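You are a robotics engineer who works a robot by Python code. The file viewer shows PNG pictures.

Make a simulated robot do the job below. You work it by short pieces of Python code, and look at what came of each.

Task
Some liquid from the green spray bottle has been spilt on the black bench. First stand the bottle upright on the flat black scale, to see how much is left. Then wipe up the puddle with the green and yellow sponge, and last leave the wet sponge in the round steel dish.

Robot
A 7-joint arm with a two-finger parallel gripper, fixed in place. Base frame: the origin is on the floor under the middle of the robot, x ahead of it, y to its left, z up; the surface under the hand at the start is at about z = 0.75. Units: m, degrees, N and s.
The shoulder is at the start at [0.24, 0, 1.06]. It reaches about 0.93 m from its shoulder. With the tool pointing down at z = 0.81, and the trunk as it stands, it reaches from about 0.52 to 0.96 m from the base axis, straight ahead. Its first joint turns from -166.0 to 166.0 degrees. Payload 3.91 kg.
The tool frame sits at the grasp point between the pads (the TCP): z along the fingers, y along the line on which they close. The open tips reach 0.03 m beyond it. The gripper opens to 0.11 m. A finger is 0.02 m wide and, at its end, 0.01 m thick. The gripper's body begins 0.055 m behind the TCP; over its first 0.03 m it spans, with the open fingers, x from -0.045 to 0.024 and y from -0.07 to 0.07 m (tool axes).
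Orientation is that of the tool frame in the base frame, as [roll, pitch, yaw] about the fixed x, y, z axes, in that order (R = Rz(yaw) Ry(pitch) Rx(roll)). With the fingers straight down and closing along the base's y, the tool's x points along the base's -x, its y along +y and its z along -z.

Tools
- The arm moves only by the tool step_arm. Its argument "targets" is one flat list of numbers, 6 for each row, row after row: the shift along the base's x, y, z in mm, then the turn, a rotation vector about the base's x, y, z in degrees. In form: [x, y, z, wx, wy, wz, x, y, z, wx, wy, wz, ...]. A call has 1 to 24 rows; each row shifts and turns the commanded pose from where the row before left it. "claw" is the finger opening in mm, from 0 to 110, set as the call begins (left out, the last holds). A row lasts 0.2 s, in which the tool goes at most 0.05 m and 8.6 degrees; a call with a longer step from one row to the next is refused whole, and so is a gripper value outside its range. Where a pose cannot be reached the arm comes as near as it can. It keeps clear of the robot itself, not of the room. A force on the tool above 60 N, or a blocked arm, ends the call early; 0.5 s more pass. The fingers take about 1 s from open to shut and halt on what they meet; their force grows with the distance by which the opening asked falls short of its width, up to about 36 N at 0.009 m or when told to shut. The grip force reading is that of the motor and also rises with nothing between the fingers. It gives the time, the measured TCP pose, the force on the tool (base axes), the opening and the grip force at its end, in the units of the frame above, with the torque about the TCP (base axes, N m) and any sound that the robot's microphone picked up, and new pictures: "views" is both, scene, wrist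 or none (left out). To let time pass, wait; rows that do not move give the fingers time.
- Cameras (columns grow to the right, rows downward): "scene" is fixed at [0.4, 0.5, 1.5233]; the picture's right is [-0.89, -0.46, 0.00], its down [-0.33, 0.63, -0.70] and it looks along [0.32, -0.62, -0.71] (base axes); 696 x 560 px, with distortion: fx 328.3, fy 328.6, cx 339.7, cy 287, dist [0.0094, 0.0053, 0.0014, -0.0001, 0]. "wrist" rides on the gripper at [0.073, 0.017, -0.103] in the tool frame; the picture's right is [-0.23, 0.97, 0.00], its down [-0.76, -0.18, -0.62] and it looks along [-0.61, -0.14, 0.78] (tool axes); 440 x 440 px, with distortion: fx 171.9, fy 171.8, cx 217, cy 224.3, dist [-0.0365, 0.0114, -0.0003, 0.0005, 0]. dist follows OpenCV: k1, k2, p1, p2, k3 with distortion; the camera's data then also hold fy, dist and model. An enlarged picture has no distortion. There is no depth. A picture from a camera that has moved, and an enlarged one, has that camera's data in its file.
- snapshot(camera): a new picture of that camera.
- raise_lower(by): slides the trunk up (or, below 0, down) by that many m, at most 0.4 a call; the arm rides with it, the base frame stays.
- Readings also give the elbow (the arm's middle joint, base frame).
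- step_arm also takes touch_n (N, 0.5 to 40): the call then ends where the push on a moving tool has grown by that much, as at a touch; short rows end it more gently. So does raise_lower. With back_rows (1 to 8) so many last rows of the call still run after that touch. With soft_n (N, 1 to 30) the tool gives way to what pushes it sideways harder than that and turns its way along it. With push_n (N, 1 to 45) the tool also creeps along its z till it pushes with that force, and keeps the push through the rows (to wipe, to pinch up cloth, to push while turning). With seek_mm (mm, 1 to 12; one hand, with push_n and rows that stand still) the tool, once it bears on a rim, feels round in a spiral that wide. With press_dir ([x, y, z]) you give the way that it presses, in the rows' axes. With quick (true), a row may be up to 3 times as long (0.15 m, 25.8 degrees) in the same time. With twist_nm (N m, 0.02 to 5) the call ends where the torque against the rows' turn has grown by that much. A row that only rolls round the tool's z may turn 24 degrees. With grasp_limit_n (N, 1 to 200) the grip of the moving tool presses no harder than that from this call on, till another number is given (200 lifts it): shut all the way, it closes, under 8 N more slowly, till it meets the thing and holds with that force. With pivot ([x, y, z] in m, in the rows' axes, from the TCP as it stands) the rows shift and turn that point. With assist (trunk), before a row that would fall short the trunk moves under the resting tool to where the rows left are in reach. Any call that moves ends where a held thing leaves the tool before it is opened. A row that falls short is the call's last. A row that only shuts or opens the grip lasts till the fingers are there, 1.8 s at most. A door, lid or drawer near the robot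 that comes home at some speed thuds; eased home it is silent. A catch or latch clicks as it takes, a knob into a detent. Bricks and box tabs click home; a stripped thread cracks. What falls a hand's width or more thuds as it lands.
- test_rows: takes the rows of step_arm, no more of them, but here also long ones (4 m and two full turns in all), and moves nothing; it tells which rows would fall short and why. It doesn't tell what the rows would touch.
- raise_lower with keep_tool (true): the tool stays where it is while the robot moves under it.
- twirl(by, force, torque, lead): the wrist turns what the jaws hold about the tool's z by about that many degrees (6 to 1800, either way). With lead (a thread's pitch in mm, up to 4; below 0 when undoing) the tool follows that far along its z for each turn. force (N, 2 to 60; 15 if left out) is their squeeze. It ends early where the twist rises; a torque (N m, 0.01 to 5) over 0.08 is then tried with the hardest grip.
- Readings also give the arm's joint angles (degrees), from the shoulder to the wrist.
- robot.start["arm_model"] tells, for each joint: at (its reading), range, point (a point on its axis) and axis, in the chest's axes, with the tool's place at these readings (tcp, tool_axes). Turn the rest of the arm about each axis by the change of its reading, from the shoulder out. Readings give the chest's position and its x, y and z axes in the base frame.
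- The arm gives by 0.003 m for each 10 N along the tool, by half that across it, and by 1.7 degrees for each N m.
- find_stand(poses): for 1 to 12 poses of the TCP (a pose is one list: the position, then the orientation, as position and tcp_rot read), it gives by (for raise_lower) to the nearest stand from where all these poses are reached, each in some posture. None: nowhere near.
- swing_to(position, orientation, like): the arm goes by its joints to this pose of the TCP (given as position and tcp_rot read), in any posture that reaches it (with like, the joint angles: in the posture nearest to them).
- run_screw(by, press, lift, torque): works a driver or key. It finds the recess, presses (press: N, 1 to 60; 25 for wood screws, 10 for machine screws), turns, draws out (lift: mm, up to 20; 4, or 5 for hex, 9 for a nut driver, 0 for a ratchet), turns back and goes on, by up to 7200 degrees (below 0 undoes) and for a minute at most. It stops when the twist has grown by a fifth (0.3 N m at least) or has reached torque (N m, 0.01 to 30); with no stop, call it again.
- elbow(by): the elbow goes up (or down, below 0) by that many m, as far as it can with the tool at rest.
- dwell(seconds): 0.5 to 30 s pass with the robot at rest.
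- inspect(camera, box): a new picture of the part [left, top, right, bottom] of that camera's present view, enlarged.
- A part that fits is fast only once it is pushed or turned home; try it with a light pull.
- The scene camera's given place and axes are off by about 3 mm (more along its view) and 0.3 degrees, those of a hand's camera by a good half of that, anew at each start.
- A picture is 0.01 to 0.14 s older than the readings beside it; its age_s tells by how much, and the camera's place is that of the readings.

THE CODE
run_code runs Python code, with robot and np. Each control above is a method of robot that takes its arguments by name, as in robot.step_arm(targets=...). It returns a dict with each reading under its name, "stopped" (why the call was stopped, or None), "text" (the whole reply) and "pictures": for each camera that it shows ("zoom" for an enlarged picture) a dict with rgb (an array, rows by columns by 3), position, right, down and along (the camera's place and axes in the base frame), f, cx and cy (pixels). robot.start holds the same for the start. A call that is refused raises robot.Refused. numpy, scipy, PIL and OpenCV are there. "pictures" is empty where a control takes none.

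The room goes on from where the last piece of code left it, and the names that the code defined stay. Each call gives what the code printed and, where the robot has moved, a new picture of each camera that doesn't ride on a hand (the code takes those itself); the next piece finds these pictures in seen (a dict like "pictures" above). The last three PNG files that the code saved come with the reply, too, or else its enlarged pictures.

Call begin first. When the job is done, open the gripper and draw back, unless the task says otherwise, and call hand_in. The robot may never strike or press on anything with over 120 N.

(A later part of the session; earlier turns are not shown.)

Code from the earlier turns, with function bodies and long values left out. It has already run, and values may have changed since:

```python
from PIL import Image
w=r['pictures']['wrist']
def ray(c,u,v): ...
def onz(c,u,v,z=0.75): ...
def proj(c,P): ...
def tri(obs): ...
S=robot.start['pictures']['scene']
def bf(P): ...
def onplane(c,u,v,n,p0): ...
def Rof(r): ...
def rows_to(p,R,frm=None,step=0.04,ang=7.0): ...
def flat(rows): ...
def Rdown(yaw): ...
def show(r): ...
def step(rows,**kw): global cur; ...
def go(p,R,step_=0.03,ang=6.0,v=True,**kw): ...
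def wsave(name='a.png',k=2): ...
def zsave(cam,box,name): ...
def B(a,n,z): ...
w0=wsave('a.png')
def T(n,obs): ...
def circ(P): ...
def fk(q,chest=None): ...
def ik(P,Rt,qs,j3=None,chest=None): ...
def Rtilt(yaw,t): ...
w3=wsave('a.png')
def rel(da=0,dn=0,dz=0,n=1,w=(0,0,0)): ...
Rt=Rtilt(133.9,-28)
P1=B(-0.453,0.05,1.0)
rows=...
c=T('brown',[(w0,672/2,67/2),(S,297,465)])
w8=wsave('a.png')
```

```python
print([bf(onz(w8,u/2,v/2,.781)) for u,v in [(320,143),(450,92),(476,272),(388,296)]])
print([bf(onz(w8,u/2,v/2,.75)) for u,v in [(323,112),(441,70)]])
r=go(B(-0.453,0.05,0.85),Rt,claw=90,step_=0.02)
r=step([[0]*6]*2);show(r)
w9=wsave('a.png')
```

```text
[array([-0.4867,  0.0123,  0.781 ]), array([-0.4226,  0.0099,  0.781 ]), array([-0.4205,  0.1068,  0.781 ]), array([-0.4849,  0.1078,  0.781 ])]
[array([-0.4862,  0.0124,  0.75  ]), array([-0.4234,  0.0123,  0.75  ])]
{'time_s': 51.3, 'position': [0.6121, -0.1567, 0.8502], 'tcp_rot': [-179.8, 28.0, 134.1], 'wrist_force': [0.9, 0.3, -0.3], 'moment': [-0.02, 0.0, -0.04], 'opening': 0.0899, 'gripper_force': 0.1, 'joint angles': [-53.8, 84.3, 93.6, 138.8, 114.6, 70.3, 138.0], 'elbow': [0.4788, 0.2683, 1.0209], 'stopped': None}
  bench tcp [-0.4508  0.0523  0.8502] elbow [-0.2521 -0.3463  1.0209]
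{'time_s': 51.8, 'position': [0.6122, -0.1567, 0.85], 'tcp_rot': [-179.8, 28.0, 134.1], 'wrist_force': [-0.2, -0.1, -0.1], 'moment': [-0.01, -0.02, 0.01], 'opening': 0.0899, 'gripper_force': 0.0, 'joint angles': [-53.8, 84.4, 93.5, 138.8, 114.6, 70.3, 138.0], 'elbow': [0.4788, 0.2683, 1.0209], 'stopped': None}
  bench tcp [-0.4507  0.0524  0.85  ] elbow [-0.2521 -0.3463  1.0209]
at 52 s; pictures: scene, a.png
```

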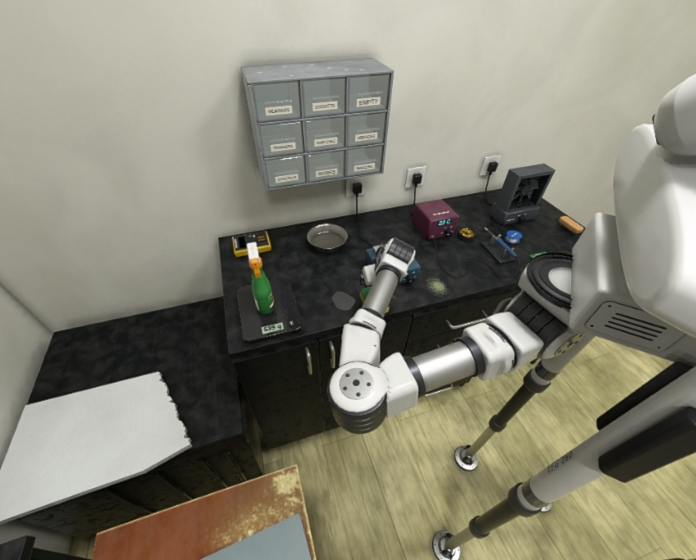

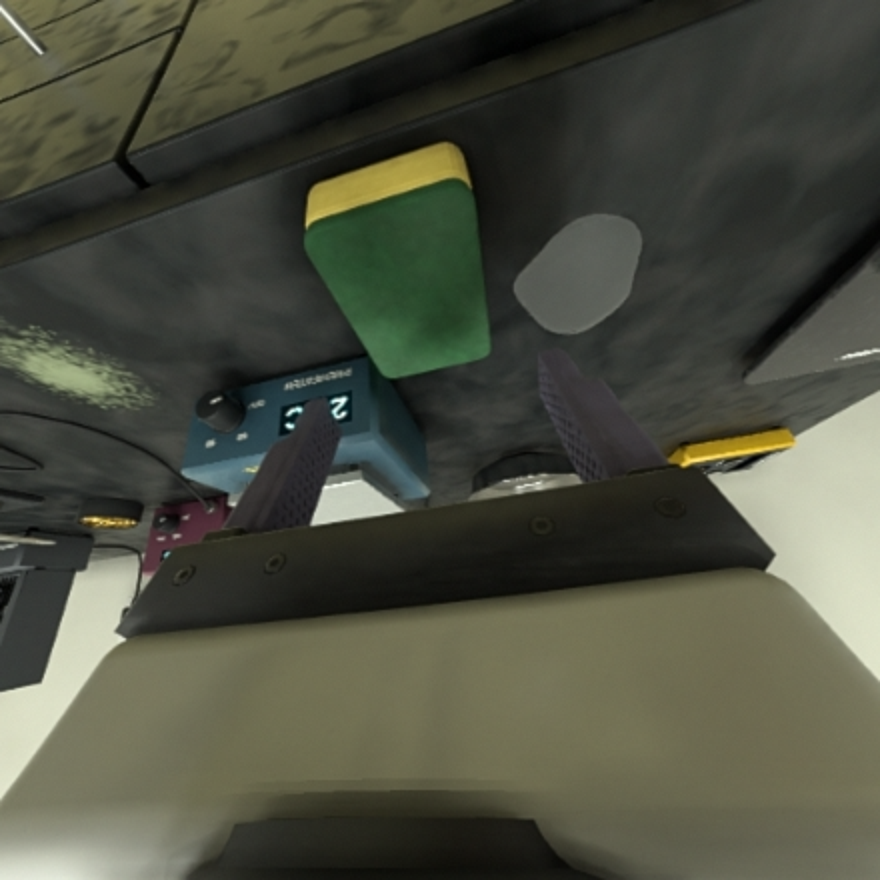

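```python
print([bf(onz(w9,u/2,v/2,.781)) for u,v in [(300,230),(471,174),(492,356),(387,380)]])
r=go(B(-0.4535,0.050,0.790),Rtilt(133.5,-28),step_=0.008,touch_n=6)
r=step([[0]*6]*2);show(r)
w10=wsave('a.png')
```

```text
[array([-0.4855,  0.0113,  0.781 ]), array([-0.4226,  0.0093,  0.781 ]), array([-0.4205,  0.1075,  0.781 ]), array([-0.4853,  0.1092,  0.781 ])]
{'time_s': 54.6, 'position': [0.6066, -0.1565, 0.7915], 'tcp_rot': [179.8, 28.2, 133.7], 'wrist_force': [-1.1, 0.1, -0.4], 'moment': [-0.01, 0.01, 0.02], 'opening': 0.0899, 'gripper_force': 0.1, 'joint angles': [-54.6, 79.9, 103.4, 137.8, 125.3, 67.1, 137.8], 'elbow': [0.4729, 0.2686, 0.9914], 'stopped': None}
  bench tcp [-0.4546  0.0483  0.7915] elbow [-0.2561 -0.3506  0.9914]
{'time_s': 55.1, 'position': [0.6065, -0.1566, 0.7917], 'tcp_rot': [179.8, 28.1, 133.7], 'wrist_force': [-0.1, -0.7, 0.2], 'moment': [0.0, 0.0, 0.01], 'opening': 0.0899, 'gripper_force': 0.1, 'joint angles': [-54.6, 79.9, 103.4, 137.8, 125.3, 67.1, 137.8], 'elbow': [0.4722, 0.2681, 0.9904], 'stopped': None}
  bench tcp [-0.4547  0.0484  0.7917] elbow [-0.257  -0.3508  0.9904]
at 55 s; pictures: scene, a.png
```

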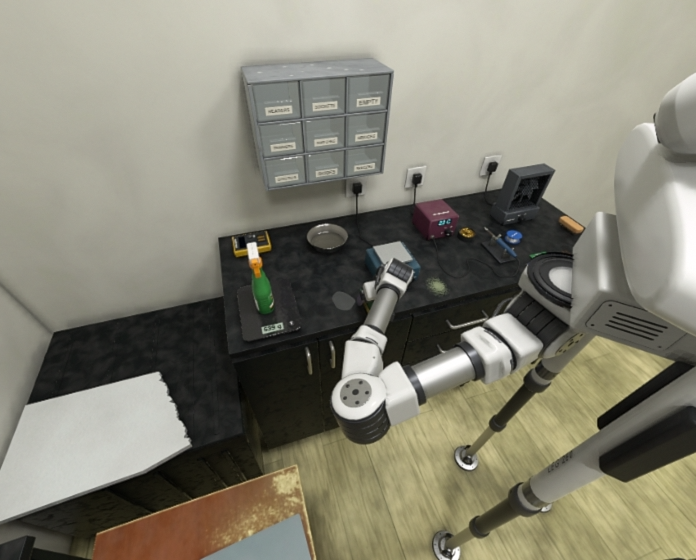

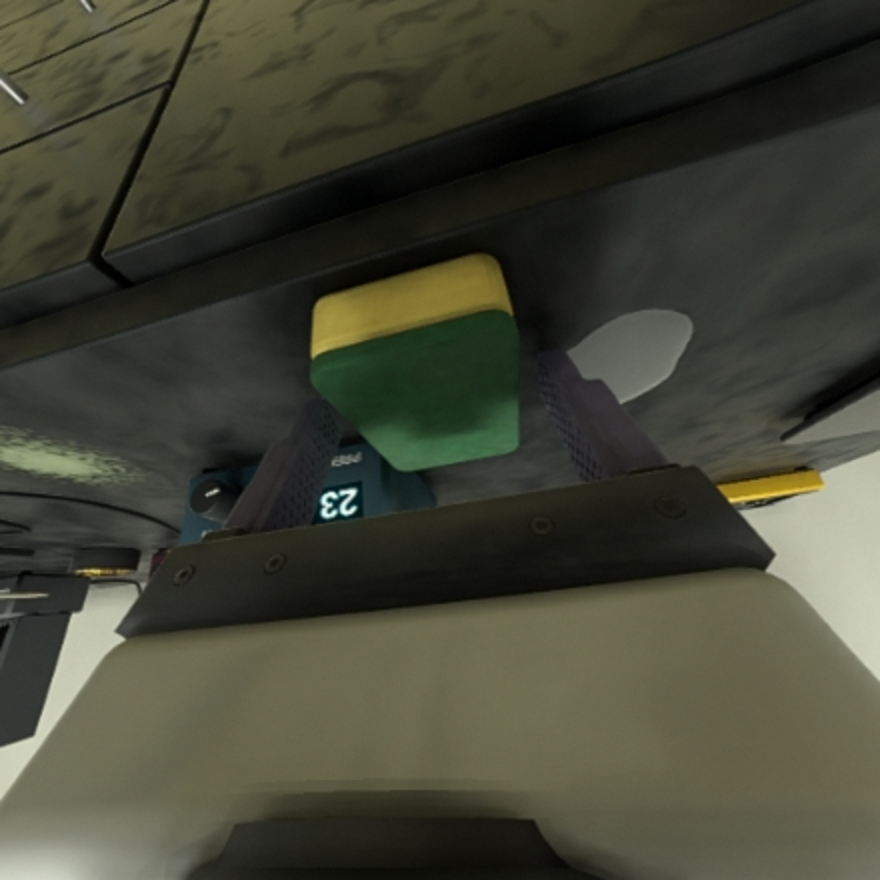

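```python
r=step(rel(da=1,dn=1,dz=-1.5)+[[0]*6]*2,claw=72);show(r)
r=step([[0]*6]*6,claw=0,grasp_limit_n=12);show(r)
gr=r
w11=wsave('a.png')
r=step(rel(dz=25,n=3)+[[0]*6]*3);show(r)
w12=wsave('b.png')
```

```text
{'time_s': 55.9, 'position': [0.6081, -0.1579, 0.7903], 'tcp_rot': [179.8, 28.1, 133.7], 'wrist_force': [0.2, 0.5, 0.1], 'moment': [-0.01, -0.01, 0.02], 'opening': 0.0738, 'gripper_force': 0.2, 'joint angles': [-54.3, 79.8, 103.5, 137.4, 125.4, 67.0, 137.8], 'elbow': [0.4718, 0.2657, 0.9944], 'stopped': None}
  bench tcp [-0.4545  0.0504  0.7903] elbow [-0.2589 -0.3493  0.9944]
{'time_s': 60.4, 'position': [0.609, -0.1575, 0.7915], 'tcp_rot': [179.6, 28.4, 133.6], 'wrist_force': [0.8, 0.1, 3.0], 'moment': [-0.01, 0.01, 0.0], 'opening': 0.0383, 'gripper_force': 8.2, 'joint angles': [-54.4, 80.0, 103.5, 137.6, 125.6, 67.0, 137.6], 'elbow': [0.4747, 0.2658, 0.9892], 'stopped': None}
  bench tcp [-0.4536  0.0507  0.7915] elbow [-0.2568 -0.3474  0.9892]
{'time_s': 62.1, 'position': [0.6069, -0.1574, 0.8141], 'tcp_rot': [179.6, 28.3, 133.5], 'wrist_force': [0.0, -0.6, -1.2], 'moment': [0.01, 0.02, 0.04], 'opening': 0.033, 'gripper_force': 9.3, 'joint angles': [-54.1, 82.0, 100.1, 138.6, 121.8, 68.1, 137.4], 'elbow': [0.4764, 0.2694, 1.0076], 'stopped': None}
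  bench tcp [-0.455   0.0492  0.8141] elbow [-0.2531 -0.3488  1.0076]
at 62 s; pictures: scene, a.png, b.png
```

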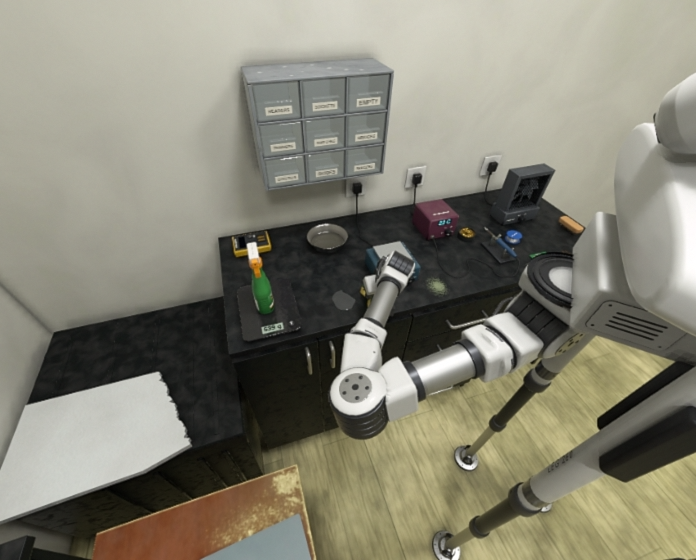

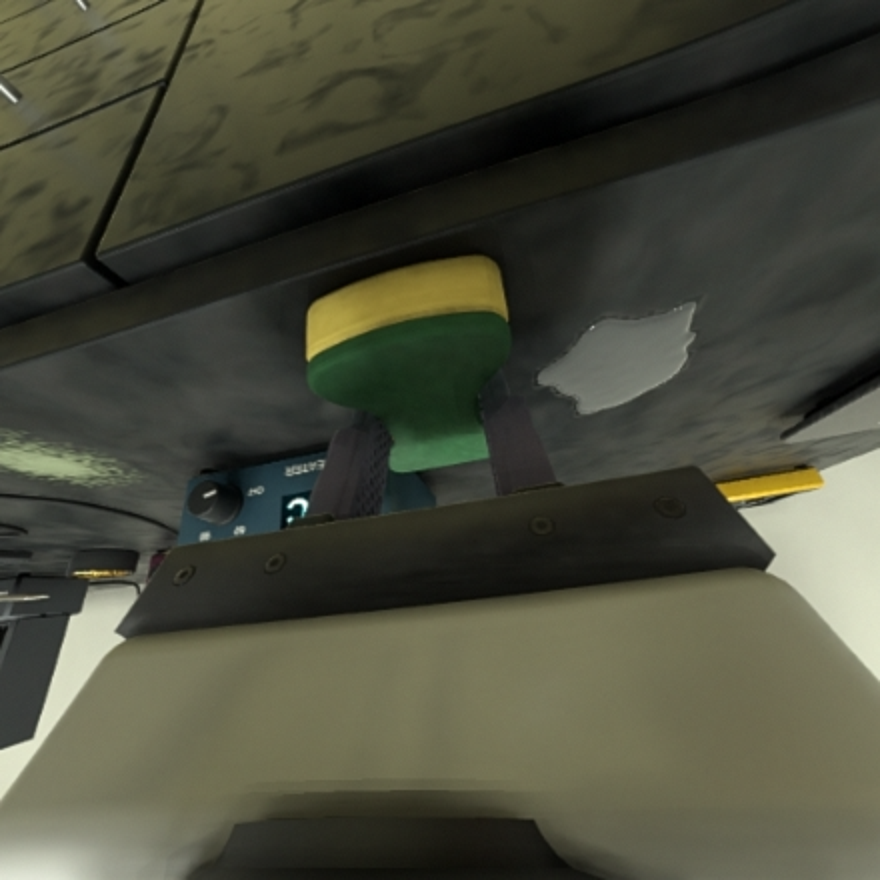

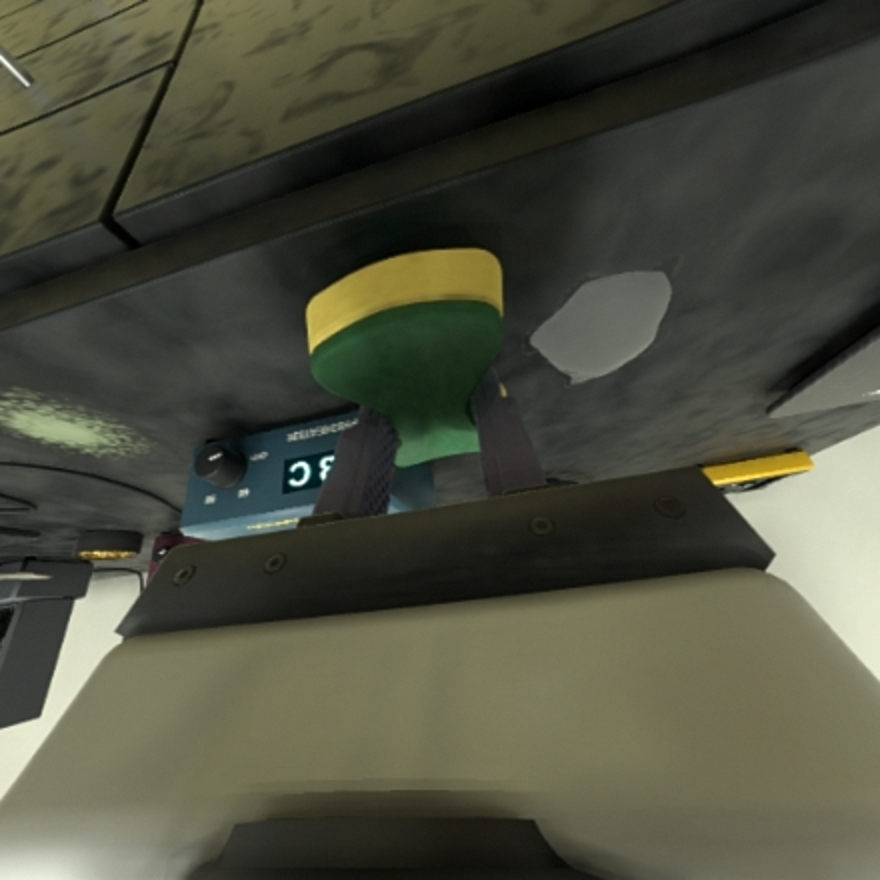

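```python
r=step(rel(dz=-21,n=3)+[[0]*6]*1);show(r)
r=step([[0]*6]*5,claw=43);show(r)
r=step(rel(dz=25,n=3)+[[0]*6]*3);show(r)
w12=wsave('a.png')
zp=zsave('scene',[315,270,385,326],'b.png')
wp=zsave('wrist',[250,110,360,220],'c.png')
```

```text
{'time_s': 63.1, 'position': [0.6094, -0.1562, 0.7955], 'tcp_rot': [179.5, 28.3, 133.5], 'wrist_force': [-0.9, 0.1, 2.2], 'moment': [0.02, -0.03, 0.01], 'opening': 0.032, 'gripper_force': 10.4, 'joint angles': [-54.4, 80.4, 102.8, 137.7, 124.8, 67.1, 137.8], 'elbow': [0.4745, 0.2673, 0.9918], 'stopped': None}
  bench tcp [-0.4524  0.0501  0.7955] elbow [-0.2559 -0.3486  0.9918]
{'time_s': 64.7, 'position': [0.6102, -0.1568, 0.7935], 'tcp_rot': [179.5, 28.3, 133.5], 'wrist_force': [0.3, -0.2, 0.3], 'moment': [-0.03, 0.02, 0.03], 'opening': 0.0446, 'gripper_force': 5.5, 'joint angles': [-54.3, 80.4, 102.8, 137.7, 124.8, 67.1, 137.7], 'elbow': [0.4743, 0.2689, 0.9935], 'stopped': None}
  bench tcp [-0.4522  0.0511  0.7935] elbow [-0.2549 -0.3499  0.9935]
{'time_s': 66.0, 'position': [0.6118, -0.1556, 0.8187], 'tcp_rot': [179.5, 28.3, 133.5], 'wrist_force': [0.1, 0.3, -0.3], 'moment': [0.01, 0.02, 0.0], 'opening': 0.0446, 'gripper_force': 5.9, 'joint angles': [-54.2, 82.6, 99.1, 138.4, 120.6, 68.0, 137.9], 'elbow': [0.4778, 0.271, 1.0087], 'stopped': None}
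  bench tcp [-0.4502  0.0513  0.8187] elbow [-0.2509 -0.349   1.0087]
at 66 s; pictures: scene, a.png, b.png, c.png
```

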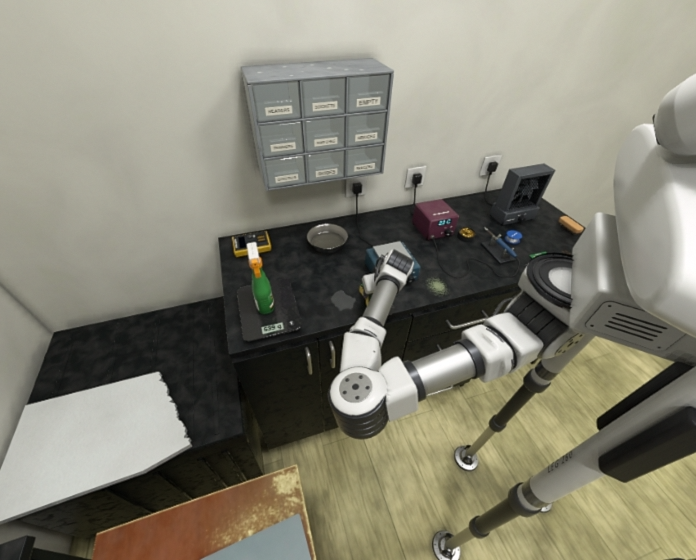

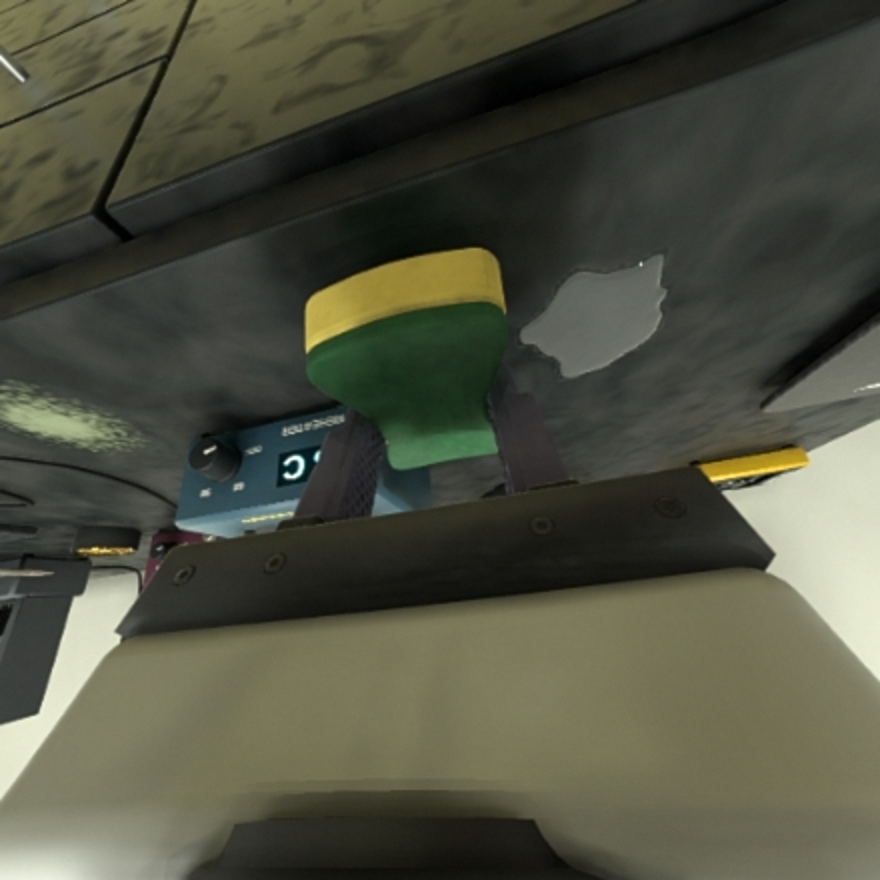

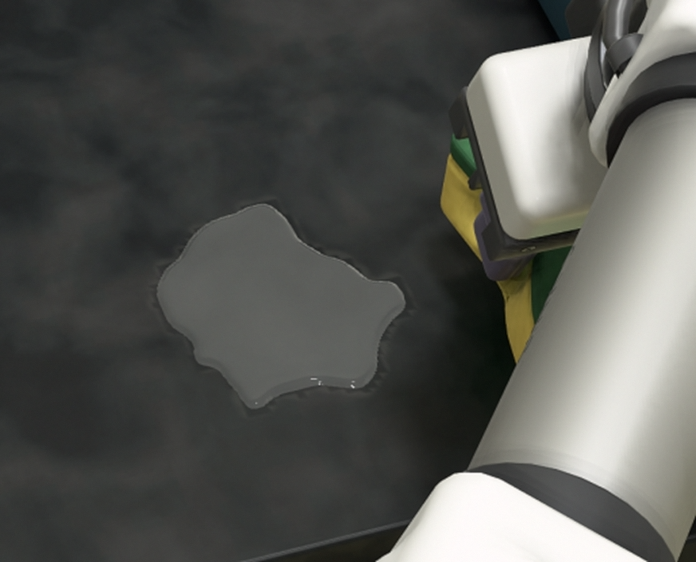

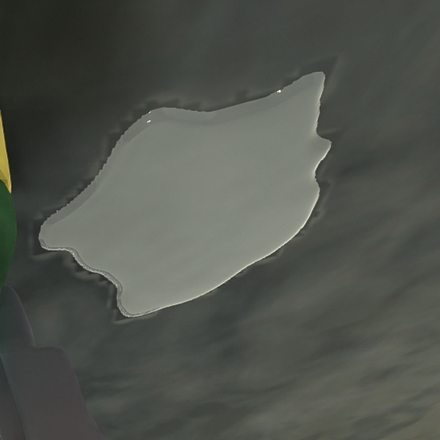

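```python
print(np.array([bf(onz(wp,u,v,.751)) for u,v in [(40,240),(150,108),(322,72),(330,145),(315,215),(230,280),(125,316)]]))
r=step(rel(da=84,dn=38,n=6)+[[0]*6]*1);show(r)
r=step(rel(dz=-20,n=5));show(r)
r=step(rel(dz=-10,n=10),touch_n=4);show(r)
r=robot.dwell(seconds=2);cur=r;show(r)
w13=wsave('a.png')
zp=zsave('scene',[305,260,395,332],'b.png')
```

```text
[[-0.4024  0.0942  0.751 ]
 [-0.3787  0.058   0.751 ]
 [-0.3417  0.0601  0.751 ]
 [-0.3309  0.0837  0.751 ]
 [-0.3243  0.1108  0.751 ]
 [-0.3409  0.1349  0.751 ]
 [-0.3727  0.1433  0.751 ]]
{'time_s': 67.8, 'position': [0.698, -0.1259, 0.8189], 'tcp_rot': [179.6, 28.3, 133.5], 'wrist_force': [-0.5, -0.6, -0.1], 'moment': [0.01, -0.01, 0.02], 'opening': 0.0446, 'gripper_force': 5.7, 'joint angles': [-54.7, 83.2, 96.7, 124.4, 112.2, 62.8, 152.9], 'elbow': [0.4759, 0.2713, 1.0135], 'stopped': None}
  bench tcp [-0.3675  0.0897  0.8189] elbow [-0.2521 -0.3505  1.0135]
{'time_s': 69.2, 'position': [0.6968, -0.1261, 0.7978], 'tcp_rot': [179.6, 28.3, 133.5], 'wrist_force': [0.3, -0.3, -0.5], 'moment': [-0.01, 0.01, -0.01], 'opening': 0.0446, 'gripper_force': 5.8, 'joint angles': [-54.6, 81.8, 99.3, 123.8, 115.0, 61.4, 152.6], 'elbow': [0.4751, 0.2718, 1.0056], 'stopped': None}
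  bench tcp [-0.3685  0.089   0.7978] elbow [-0.2523 -0.3514  1.0056]
{'time_s': 71.6, 'position': [0.6965, -0.1256, 0.7889], 'tcp_rot': [179.5, 28.4, 133.5], 'wrist_force': [0.7, 0.4, 3.7], 'moment': [0.02, 0.0, -0.01], 'opening': 0.0451, 'gripper_force': 6.6, 'joint angles': [-54.6, 81.3, 100.4, 123.5, 116.1, 60.8, 152.5], 'elbow': [0.4745, 0.2674, 1.0009], 'stopped': None}
  bench tcp [-0.3684  0.0884  0.7889] elbow [-0.2558 -0.3487  1.0009]
{'time_s': 73.6, 'position': [0.6965, -0.1256, 0.7888], 'tcp_rot': [179.5, 28.4, 133.5], 'wrist_force': [-0.1, 0.2, 2.8], 'moment': [0.0, -0.03, 0.02], 'opening': 0.0451, 'gripper_force': 6.8, 'joint angles': [-54.6, 81.3, 100.4, 123.5, 116.1, 60.8, 152.5], 'elbow': [0.4745, 0.2674, 1.0009], 'stopped': None}
  bench tcp [-0.3684  0.0884  0.7888] elbow [-0.2558 -0.3487  1.0009]
at 74 s; pictures: scene, a.png, b.png
```

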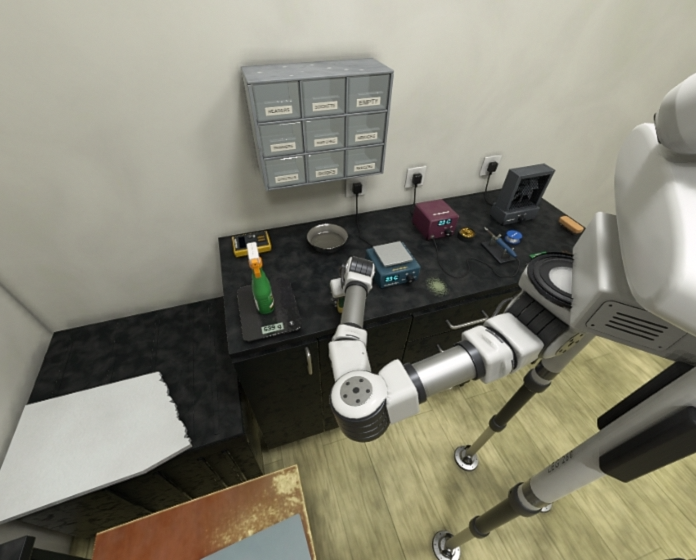

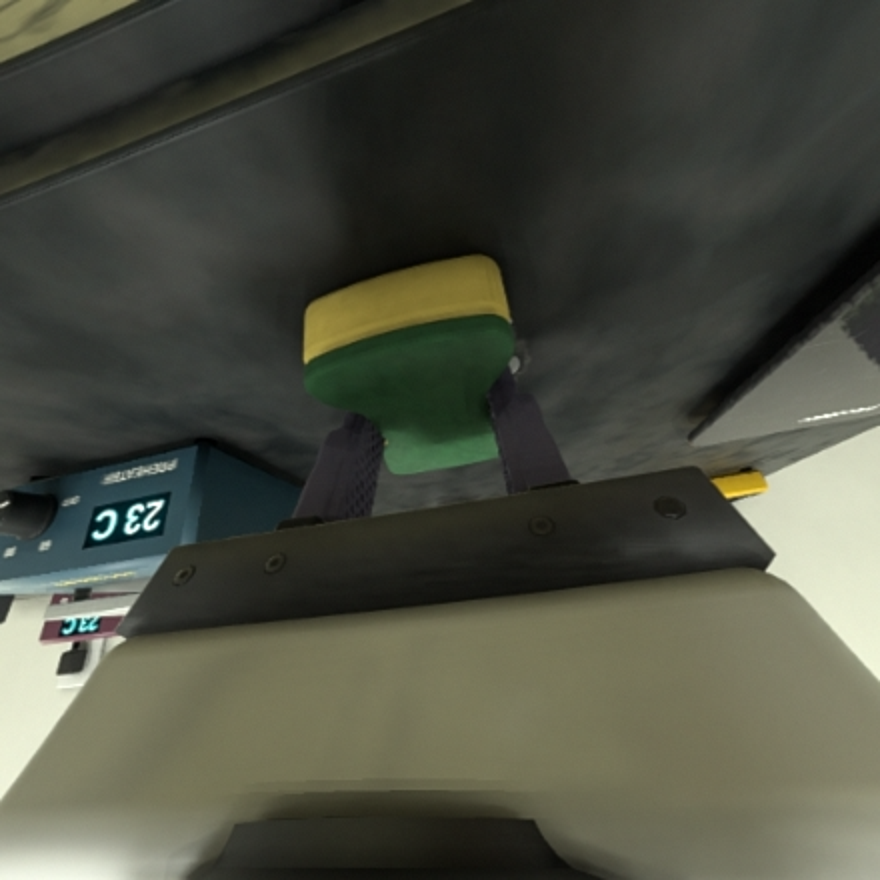

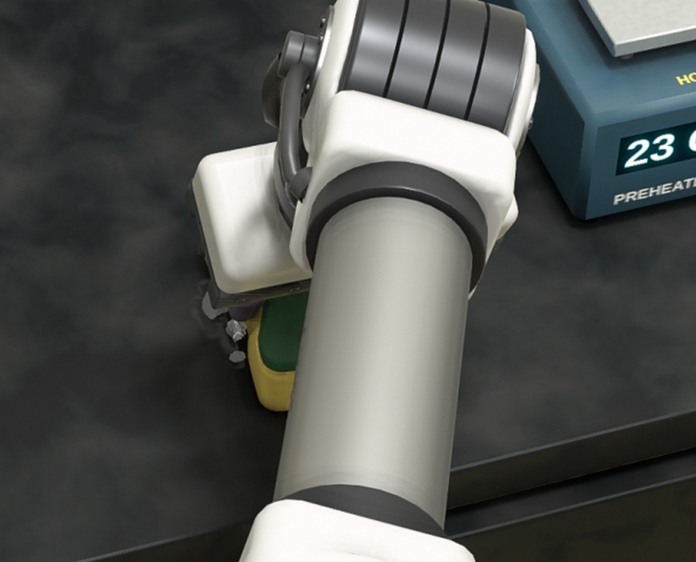

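```python
def wipe(da=0,dn=0,dz=0,v=4.0):
    n=int(max(1,np.ceil(np.hypot(da,dn)/v)));r=step(rel(da,dn,dz,n=n)+[[0]*6]*2)
    print('tcp',bf(r['position']),'F',r['wrist_force'],'open',r['opening'],r['gripper_force'],r['stopped']);return r
wipe(da=45)
wipe(dn=25)
w13=wsave('a.png')
wipe(da=-72)
wipe(dn=-45)
w14=wsave('b.png')
zp=zsave('scene',[305,260,395,332],'c.png')
```

```text
tcp [-0.3248  0.0884  0.7904] F [-0.7, -1.5, 2.7] open 0.0447 6.2 None
tcp [-0.3233  0.1135  0.7888] F [-0.7, 1.5, 3.5] open 0.0446 6.6 None
tcp [-0.3967  0.1149  0.7889] F [0.6, 0.8, 2.4] open 0.0444 5.8 None
tcp [-0.3961  0.068   0.7908] F [2.1, -1.3, 1.9] open 0.0444 6.3 None
at 85 s; pictures: scene, a.png, b.png, c.png
```

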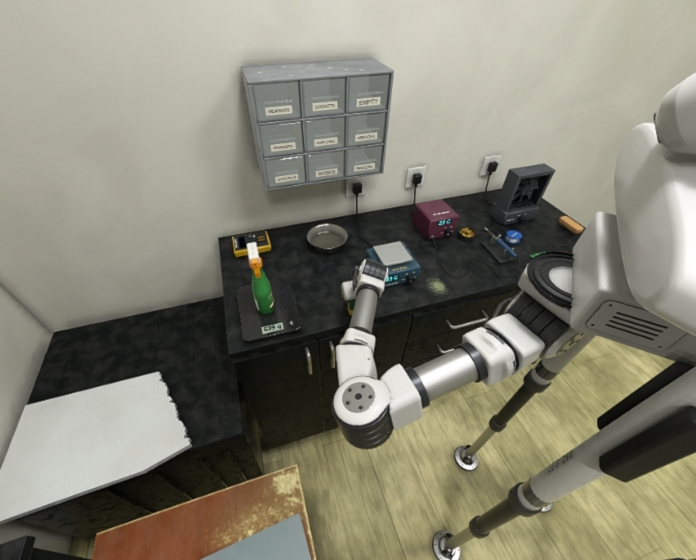

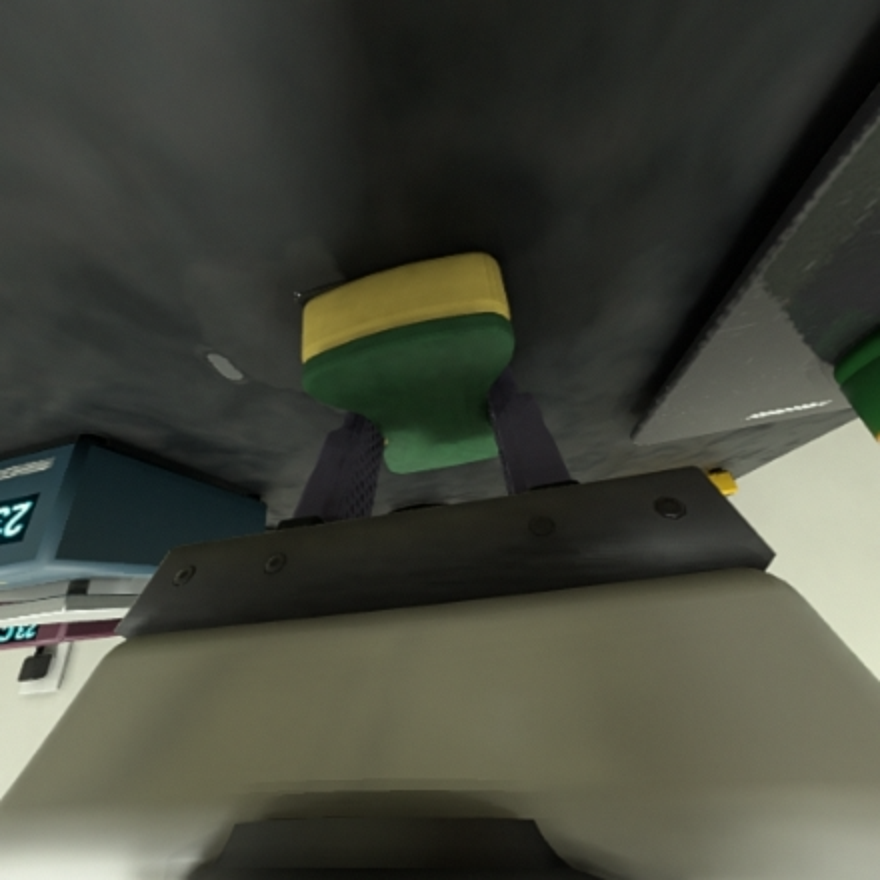

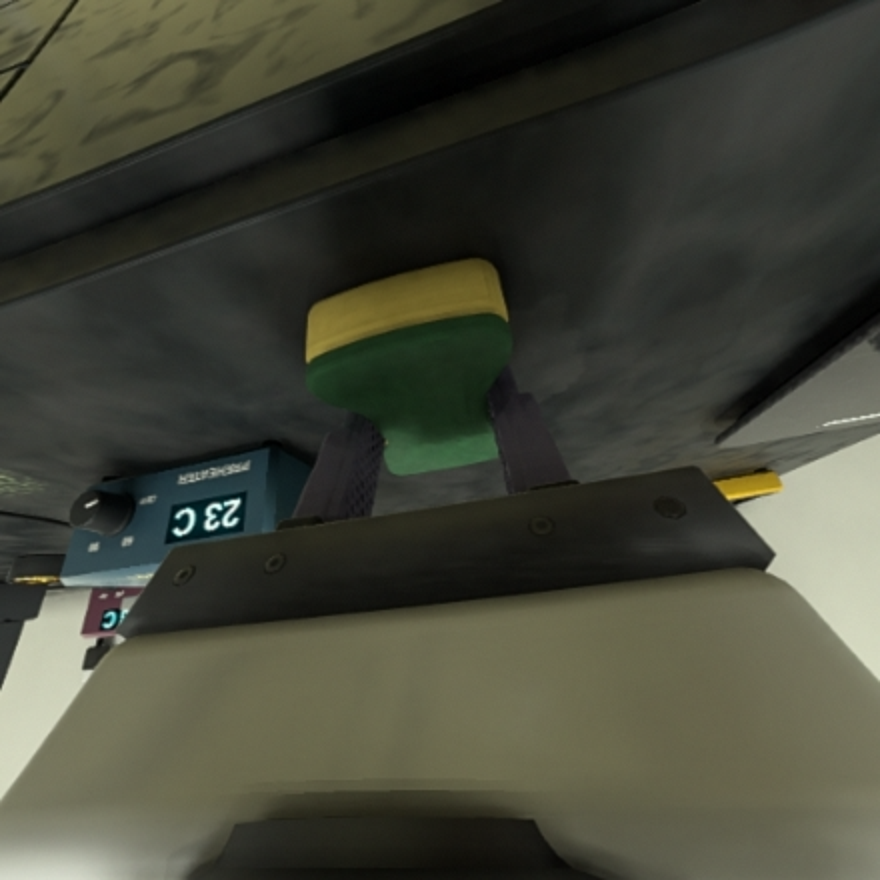

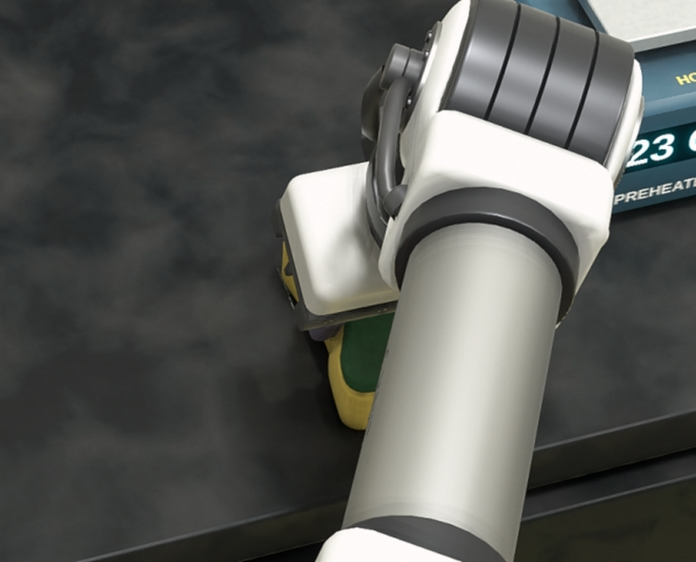

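```python
wipe(da=-10,dz=-0.7)
wipe(da=88)
wipe(dn=55)
wipe(da=-75)
wipe(dn=-33)
wipe(da=32)
r=robot.dwell(seconds=1);cur=r
r=step(rel(dz=20,n=5)+rel(dz=70,n=4));show(r)
r=step(rel(da=-70,dn=-20,dz=20,n=4)+[[0]*6]*1);show(r)
w14=wsave('a.png')
zp=zsave('scene',[305,265,385,330],'b.png')
wp=zsave('wrist',[220,50,380,210],'c.png');Image.open('c.png').resize((880,880),Image.BICUBIC).save('c.png')
```

```text
tcp [-0.4052  0.07    0.7878] F [1.5, 0.9, 3.4] open 0.0448 6.7 None
tcp [-0.3172  0.0686  0.7896] F [-1.4, -1.7, 2.5] open 0.0448 6.6 None
tcp [-0.3165  0.1232  0.7898] F [-0.6, 1.3, 2.4] open 0.0448 6.7 None
tcp [-0.3896  0.1243  0.7896] F [1.7, 0.4, 2.7] open 0.0448 6.8 None
tcp [-0.3911  0.0906  0.7889] F [2.0, 0.0, 2.4] open 0.0448 6.9 None
tcp [-0.3607  0.09    0.7889] F [-1.3, -1.0, 2.7] open 0.0448 6.4 None
{'time_s': 106.9, 'position': [0.7024, -0.1204, 0.876], 'tcp_rot': [179.5, 28.3, 133.5], 'wrist_force': [0.2, -0.5, -1.3], 'moment': [0.0, 0.02, 0.03], 'opening': 0.0446, 'gripper_force': 5.8, 'joint angles': [-54.9, 89.4, 90.3, 124.3, 102.9, 64.5, 154.2], 'elbow': [0.4759, 0.2761, 1.0561], 'stopped': None}
  bench tcp [-0.3606  0.0888  0.876 ] elbow [-0.2488 -0.354   1.0561]
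{'time_s': 108.2, 'position': [0.641, -0.1564, 0.898], 'tcp_rot': [179.5, 28.3, 133.5], 'wrist_force': [1.5, 0.1, 1.3], 'moment': [0.03, -0.04, -0.01], 'opening': 0.0446, 'gripper_force': 5.8, 'joint angles': [-52.6, 92.3, 86.8, 134.2, 103.7, 68.1, 141.4], 'elbow': [0.4858, 0.2631, 1.072], 'stopped': None}
  bench tcp [-0.4298  0.0721  0.898 ] elbow [-0.2507 -0.3377  1.072 ]
at 108 s; pictures: scene, a.png, b.png, c.png
```

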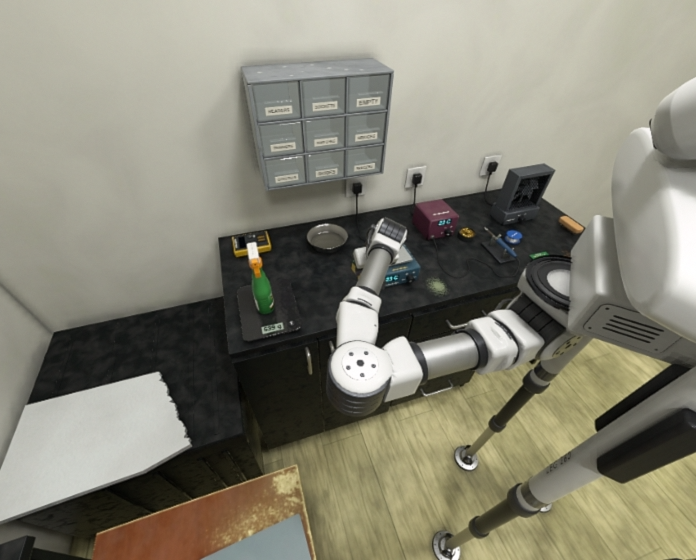

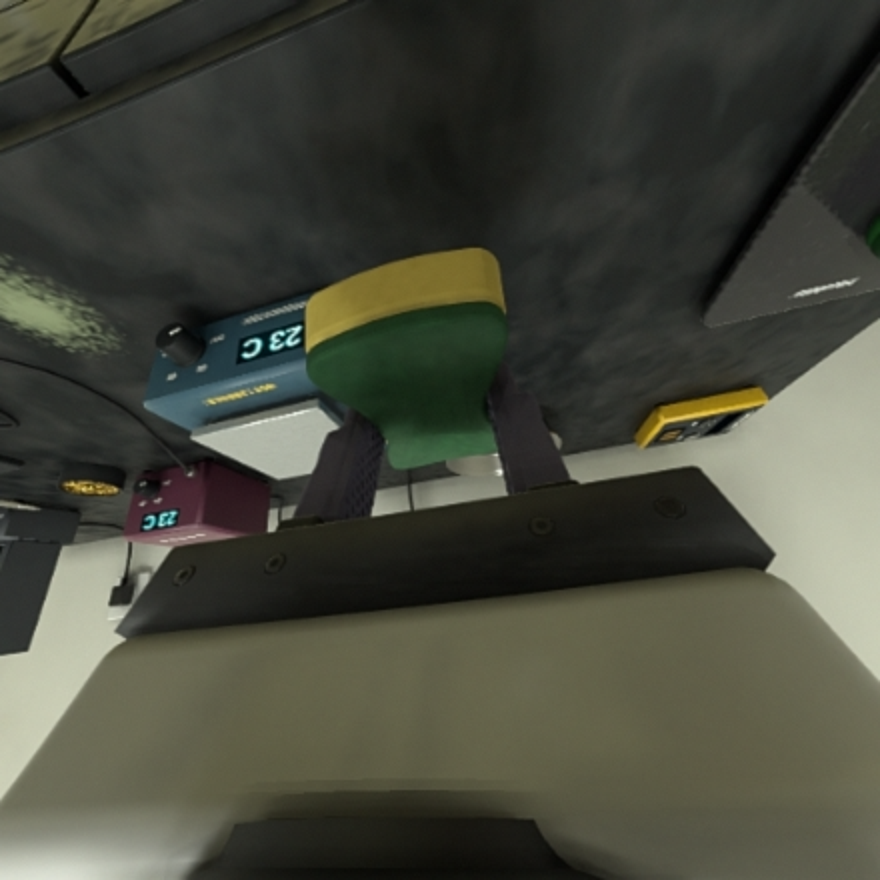

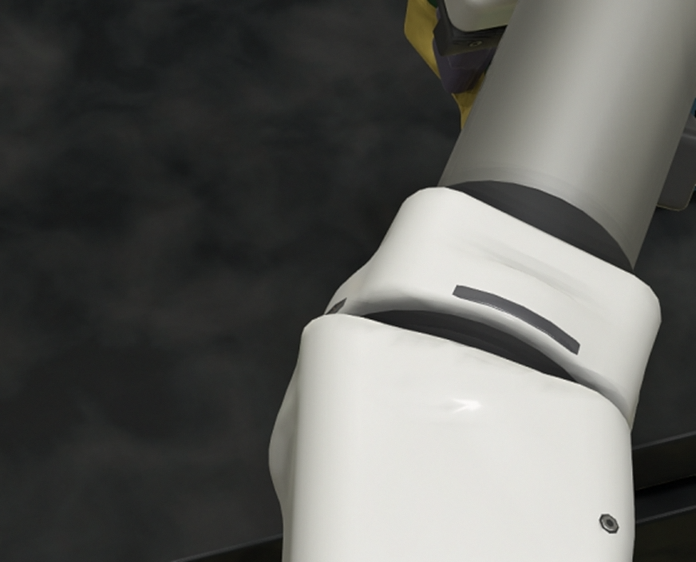

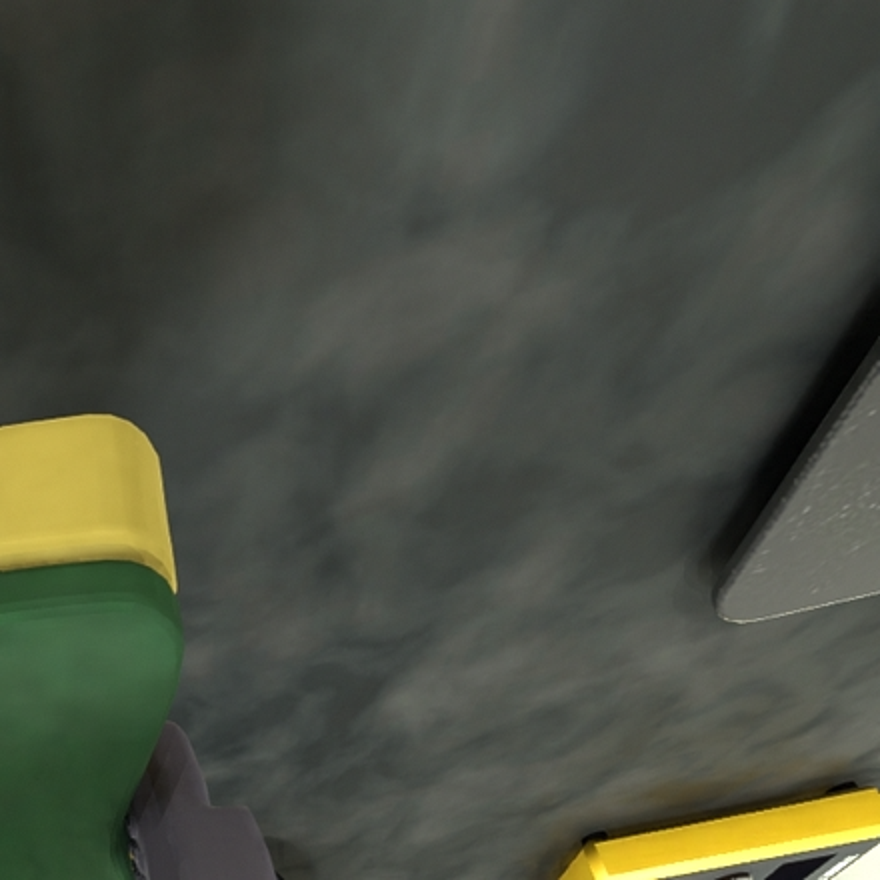

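```python
Rs=Rof(cur)
rows=rel(da=42,dn=130,dz=0,n=5)+rel(dn=80,dz=-55,n=4)+rel(dn=108,n=5)+rel(dz=-50,n=3)
print(robot.test_rows(targets=flat(rows))['text'])
r=step(rel(da=42,dn=130,n=6)+[[0]*6]);show(r)
w15=wsave('a.png')
print([proj(w15,B(a,n,.75)) for a,n in [(-0.45,0.02),(-0.28,0.02),(-0.28,0.18),(-0.45,0.18)]])
wp=zsave('wrist',[100,0,320,220],'c.png');Image.open('c.png').resize((880,880),Image.BICUBIC).save('c.png')
```

```text
every row is in reach
{'time_s': 109.8, 'position': [0.7598, -0.2207, 0.8974], 'tcp_rot': [179.8, 27.9, 133.4], 'wrist_force': [0.2, 0.1, -0.2], 'moment': [0.0, -0.02, -0.01], 'opening': 0.0446, 'gripper_force': 5.5, 'joint angles': [-35.9, 92.3, 88.4, 108.5, 100.6, 65.9, 151.0], 'elbow': [0.5551, 0.1798, 1.0699], 'stopped': None}
  bench tcp [-0.3888  0.2008  0.8974] elbow [-0.2585 -0.2297  1.0699]
[array([-17780.0087, -31055.0692]), array([ 15839831.1233, -69617009.2237]), array([310.4957,  39.5408]), array([140.099 ,  93.9357])]
at 110 s; pictures: scene, a.png, c.png
```

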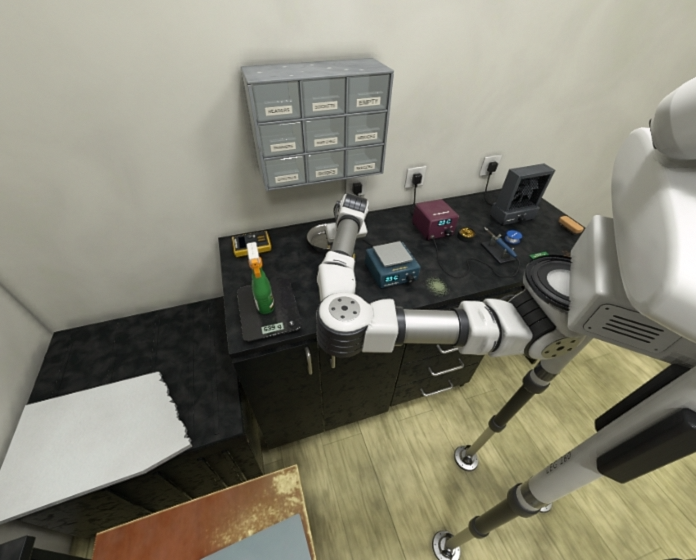

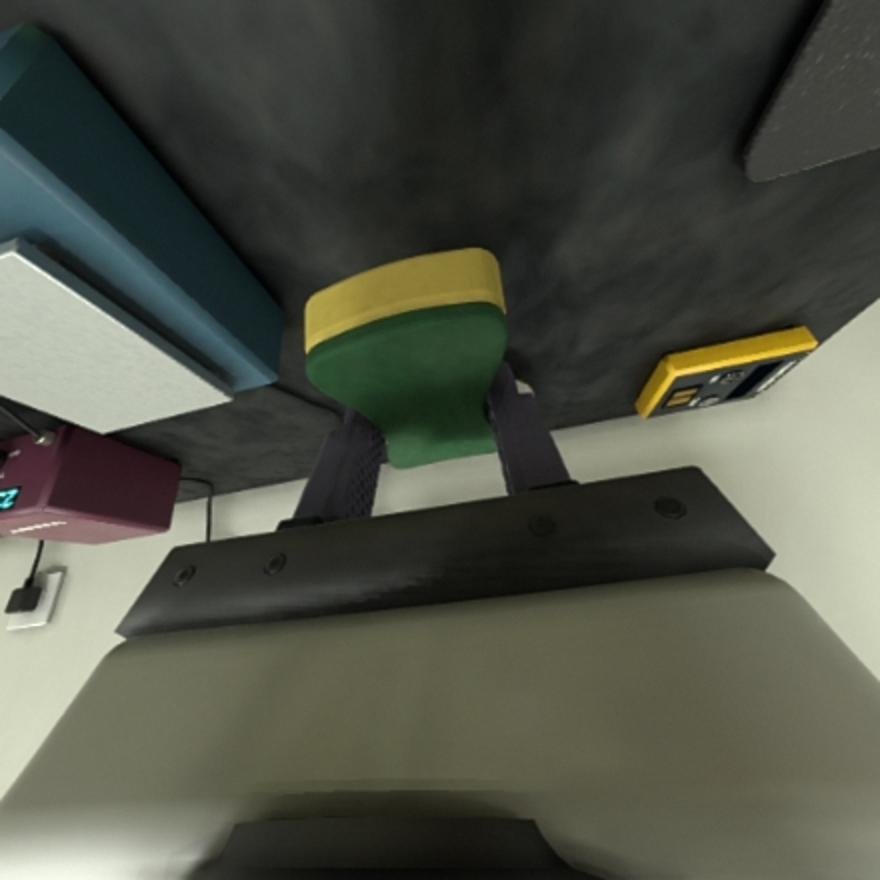

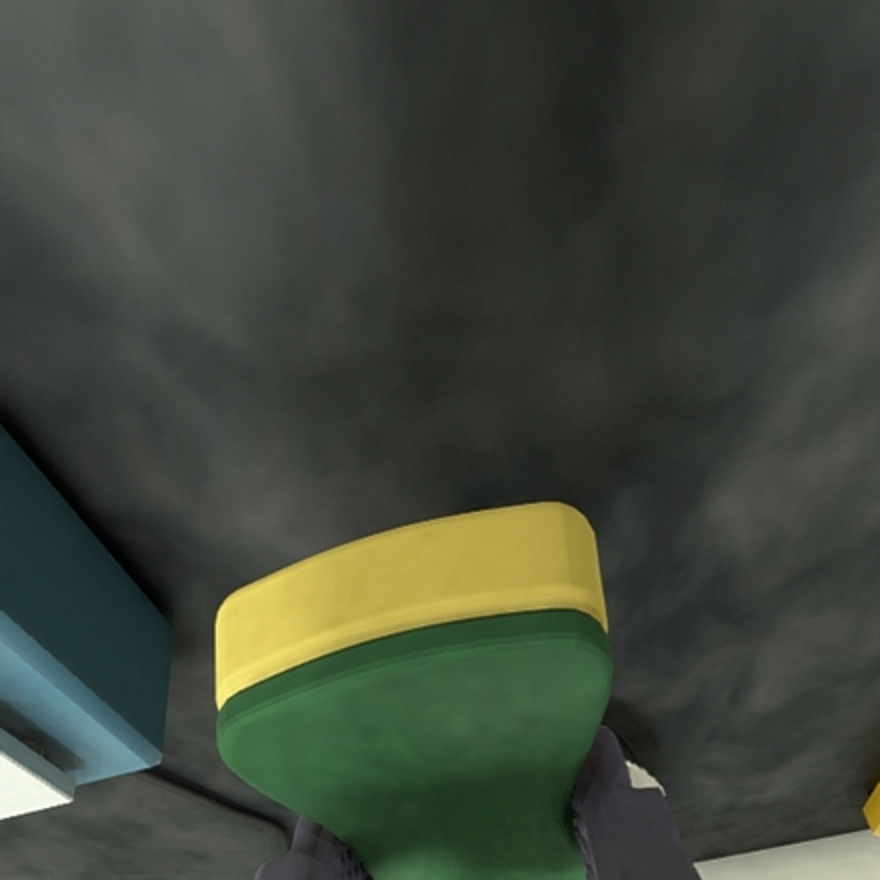

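```python
r=step(rel(dn=85,dz=-55,n=6));show(r)
r=step(rel(da=-1,dn=103,n=12),touch_n=6);show(r)
r=step([[0]*6]*2);show(r)
w16=wsave('a.png')
zp=zsave('scene',[290,160,390,270],'b.png')
```

```text
{'time_s': 111.4, 'position': [0.8207, -0.2807, 0.8425], 'tcp_rot': [179.7, 28.2, 133.5], 'wrist_force': [-0.3, -0.1, -0.3], 'moment': [-0.01, 0.03, -0.01], 'opening': 0.0446, 'gripper_force': 5.7, 'joint angles': [-23.2, 88.9, 92.1, 91.1, 102.6, 62.1, 155.5], 'elbow': [0.5829, 0.1102, 1.0355], 'stopped': None}
  bench tcp [-0.3865  0.2863  0.8425] elbow [-0.2867 -0.1602  1.0355]
{'time_s': 115.8, 'position': [0.8904, -0.3554, 0.8419], 'tcp_rot': [179.7, 28.2, 133.5], 'wrist_force': [-0.1, 0.0, 0.7], 'moment': [-0.02, 0.0, 0.01], 'opening': 0.0446, 'gripper_force': 5.7, 'joint angles': [-5.6, 87.9, 90.5, 63.4, 98.1, 61.2, 166.9], 'elbow': [0.6002, -0.0044, 1.0315], 'stopped': None}
  bench tcp [-0.3881  0.3885  0.8419] elbow [-0.3537 -0.0657  1.0315]
{'time_s': 116.3, 'position': [0.8902, -0.3552, 0.8419], 'tcp_rot': [179.7, 28.1, 133.6], 'wrist_force': [-0.8, 0.4, 0.2], 'moment': [0.0, -0.03, 0.0], 'opening': 0.0446, 'gripper_force': 5.5, 'joint angles': [-5.7, 87.9, 90.5, 63.5, 98.1, 61.1, 166.8], 'elbow': [0.6001, 0.0021, 1.032], 'stopped': None}
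  bench tcp [-0.3881  0.3882  0.8419] elbow [-0.3493 -0.0704  1.032 ]
at 116 s; pictures: scene, a.png, b.png
```

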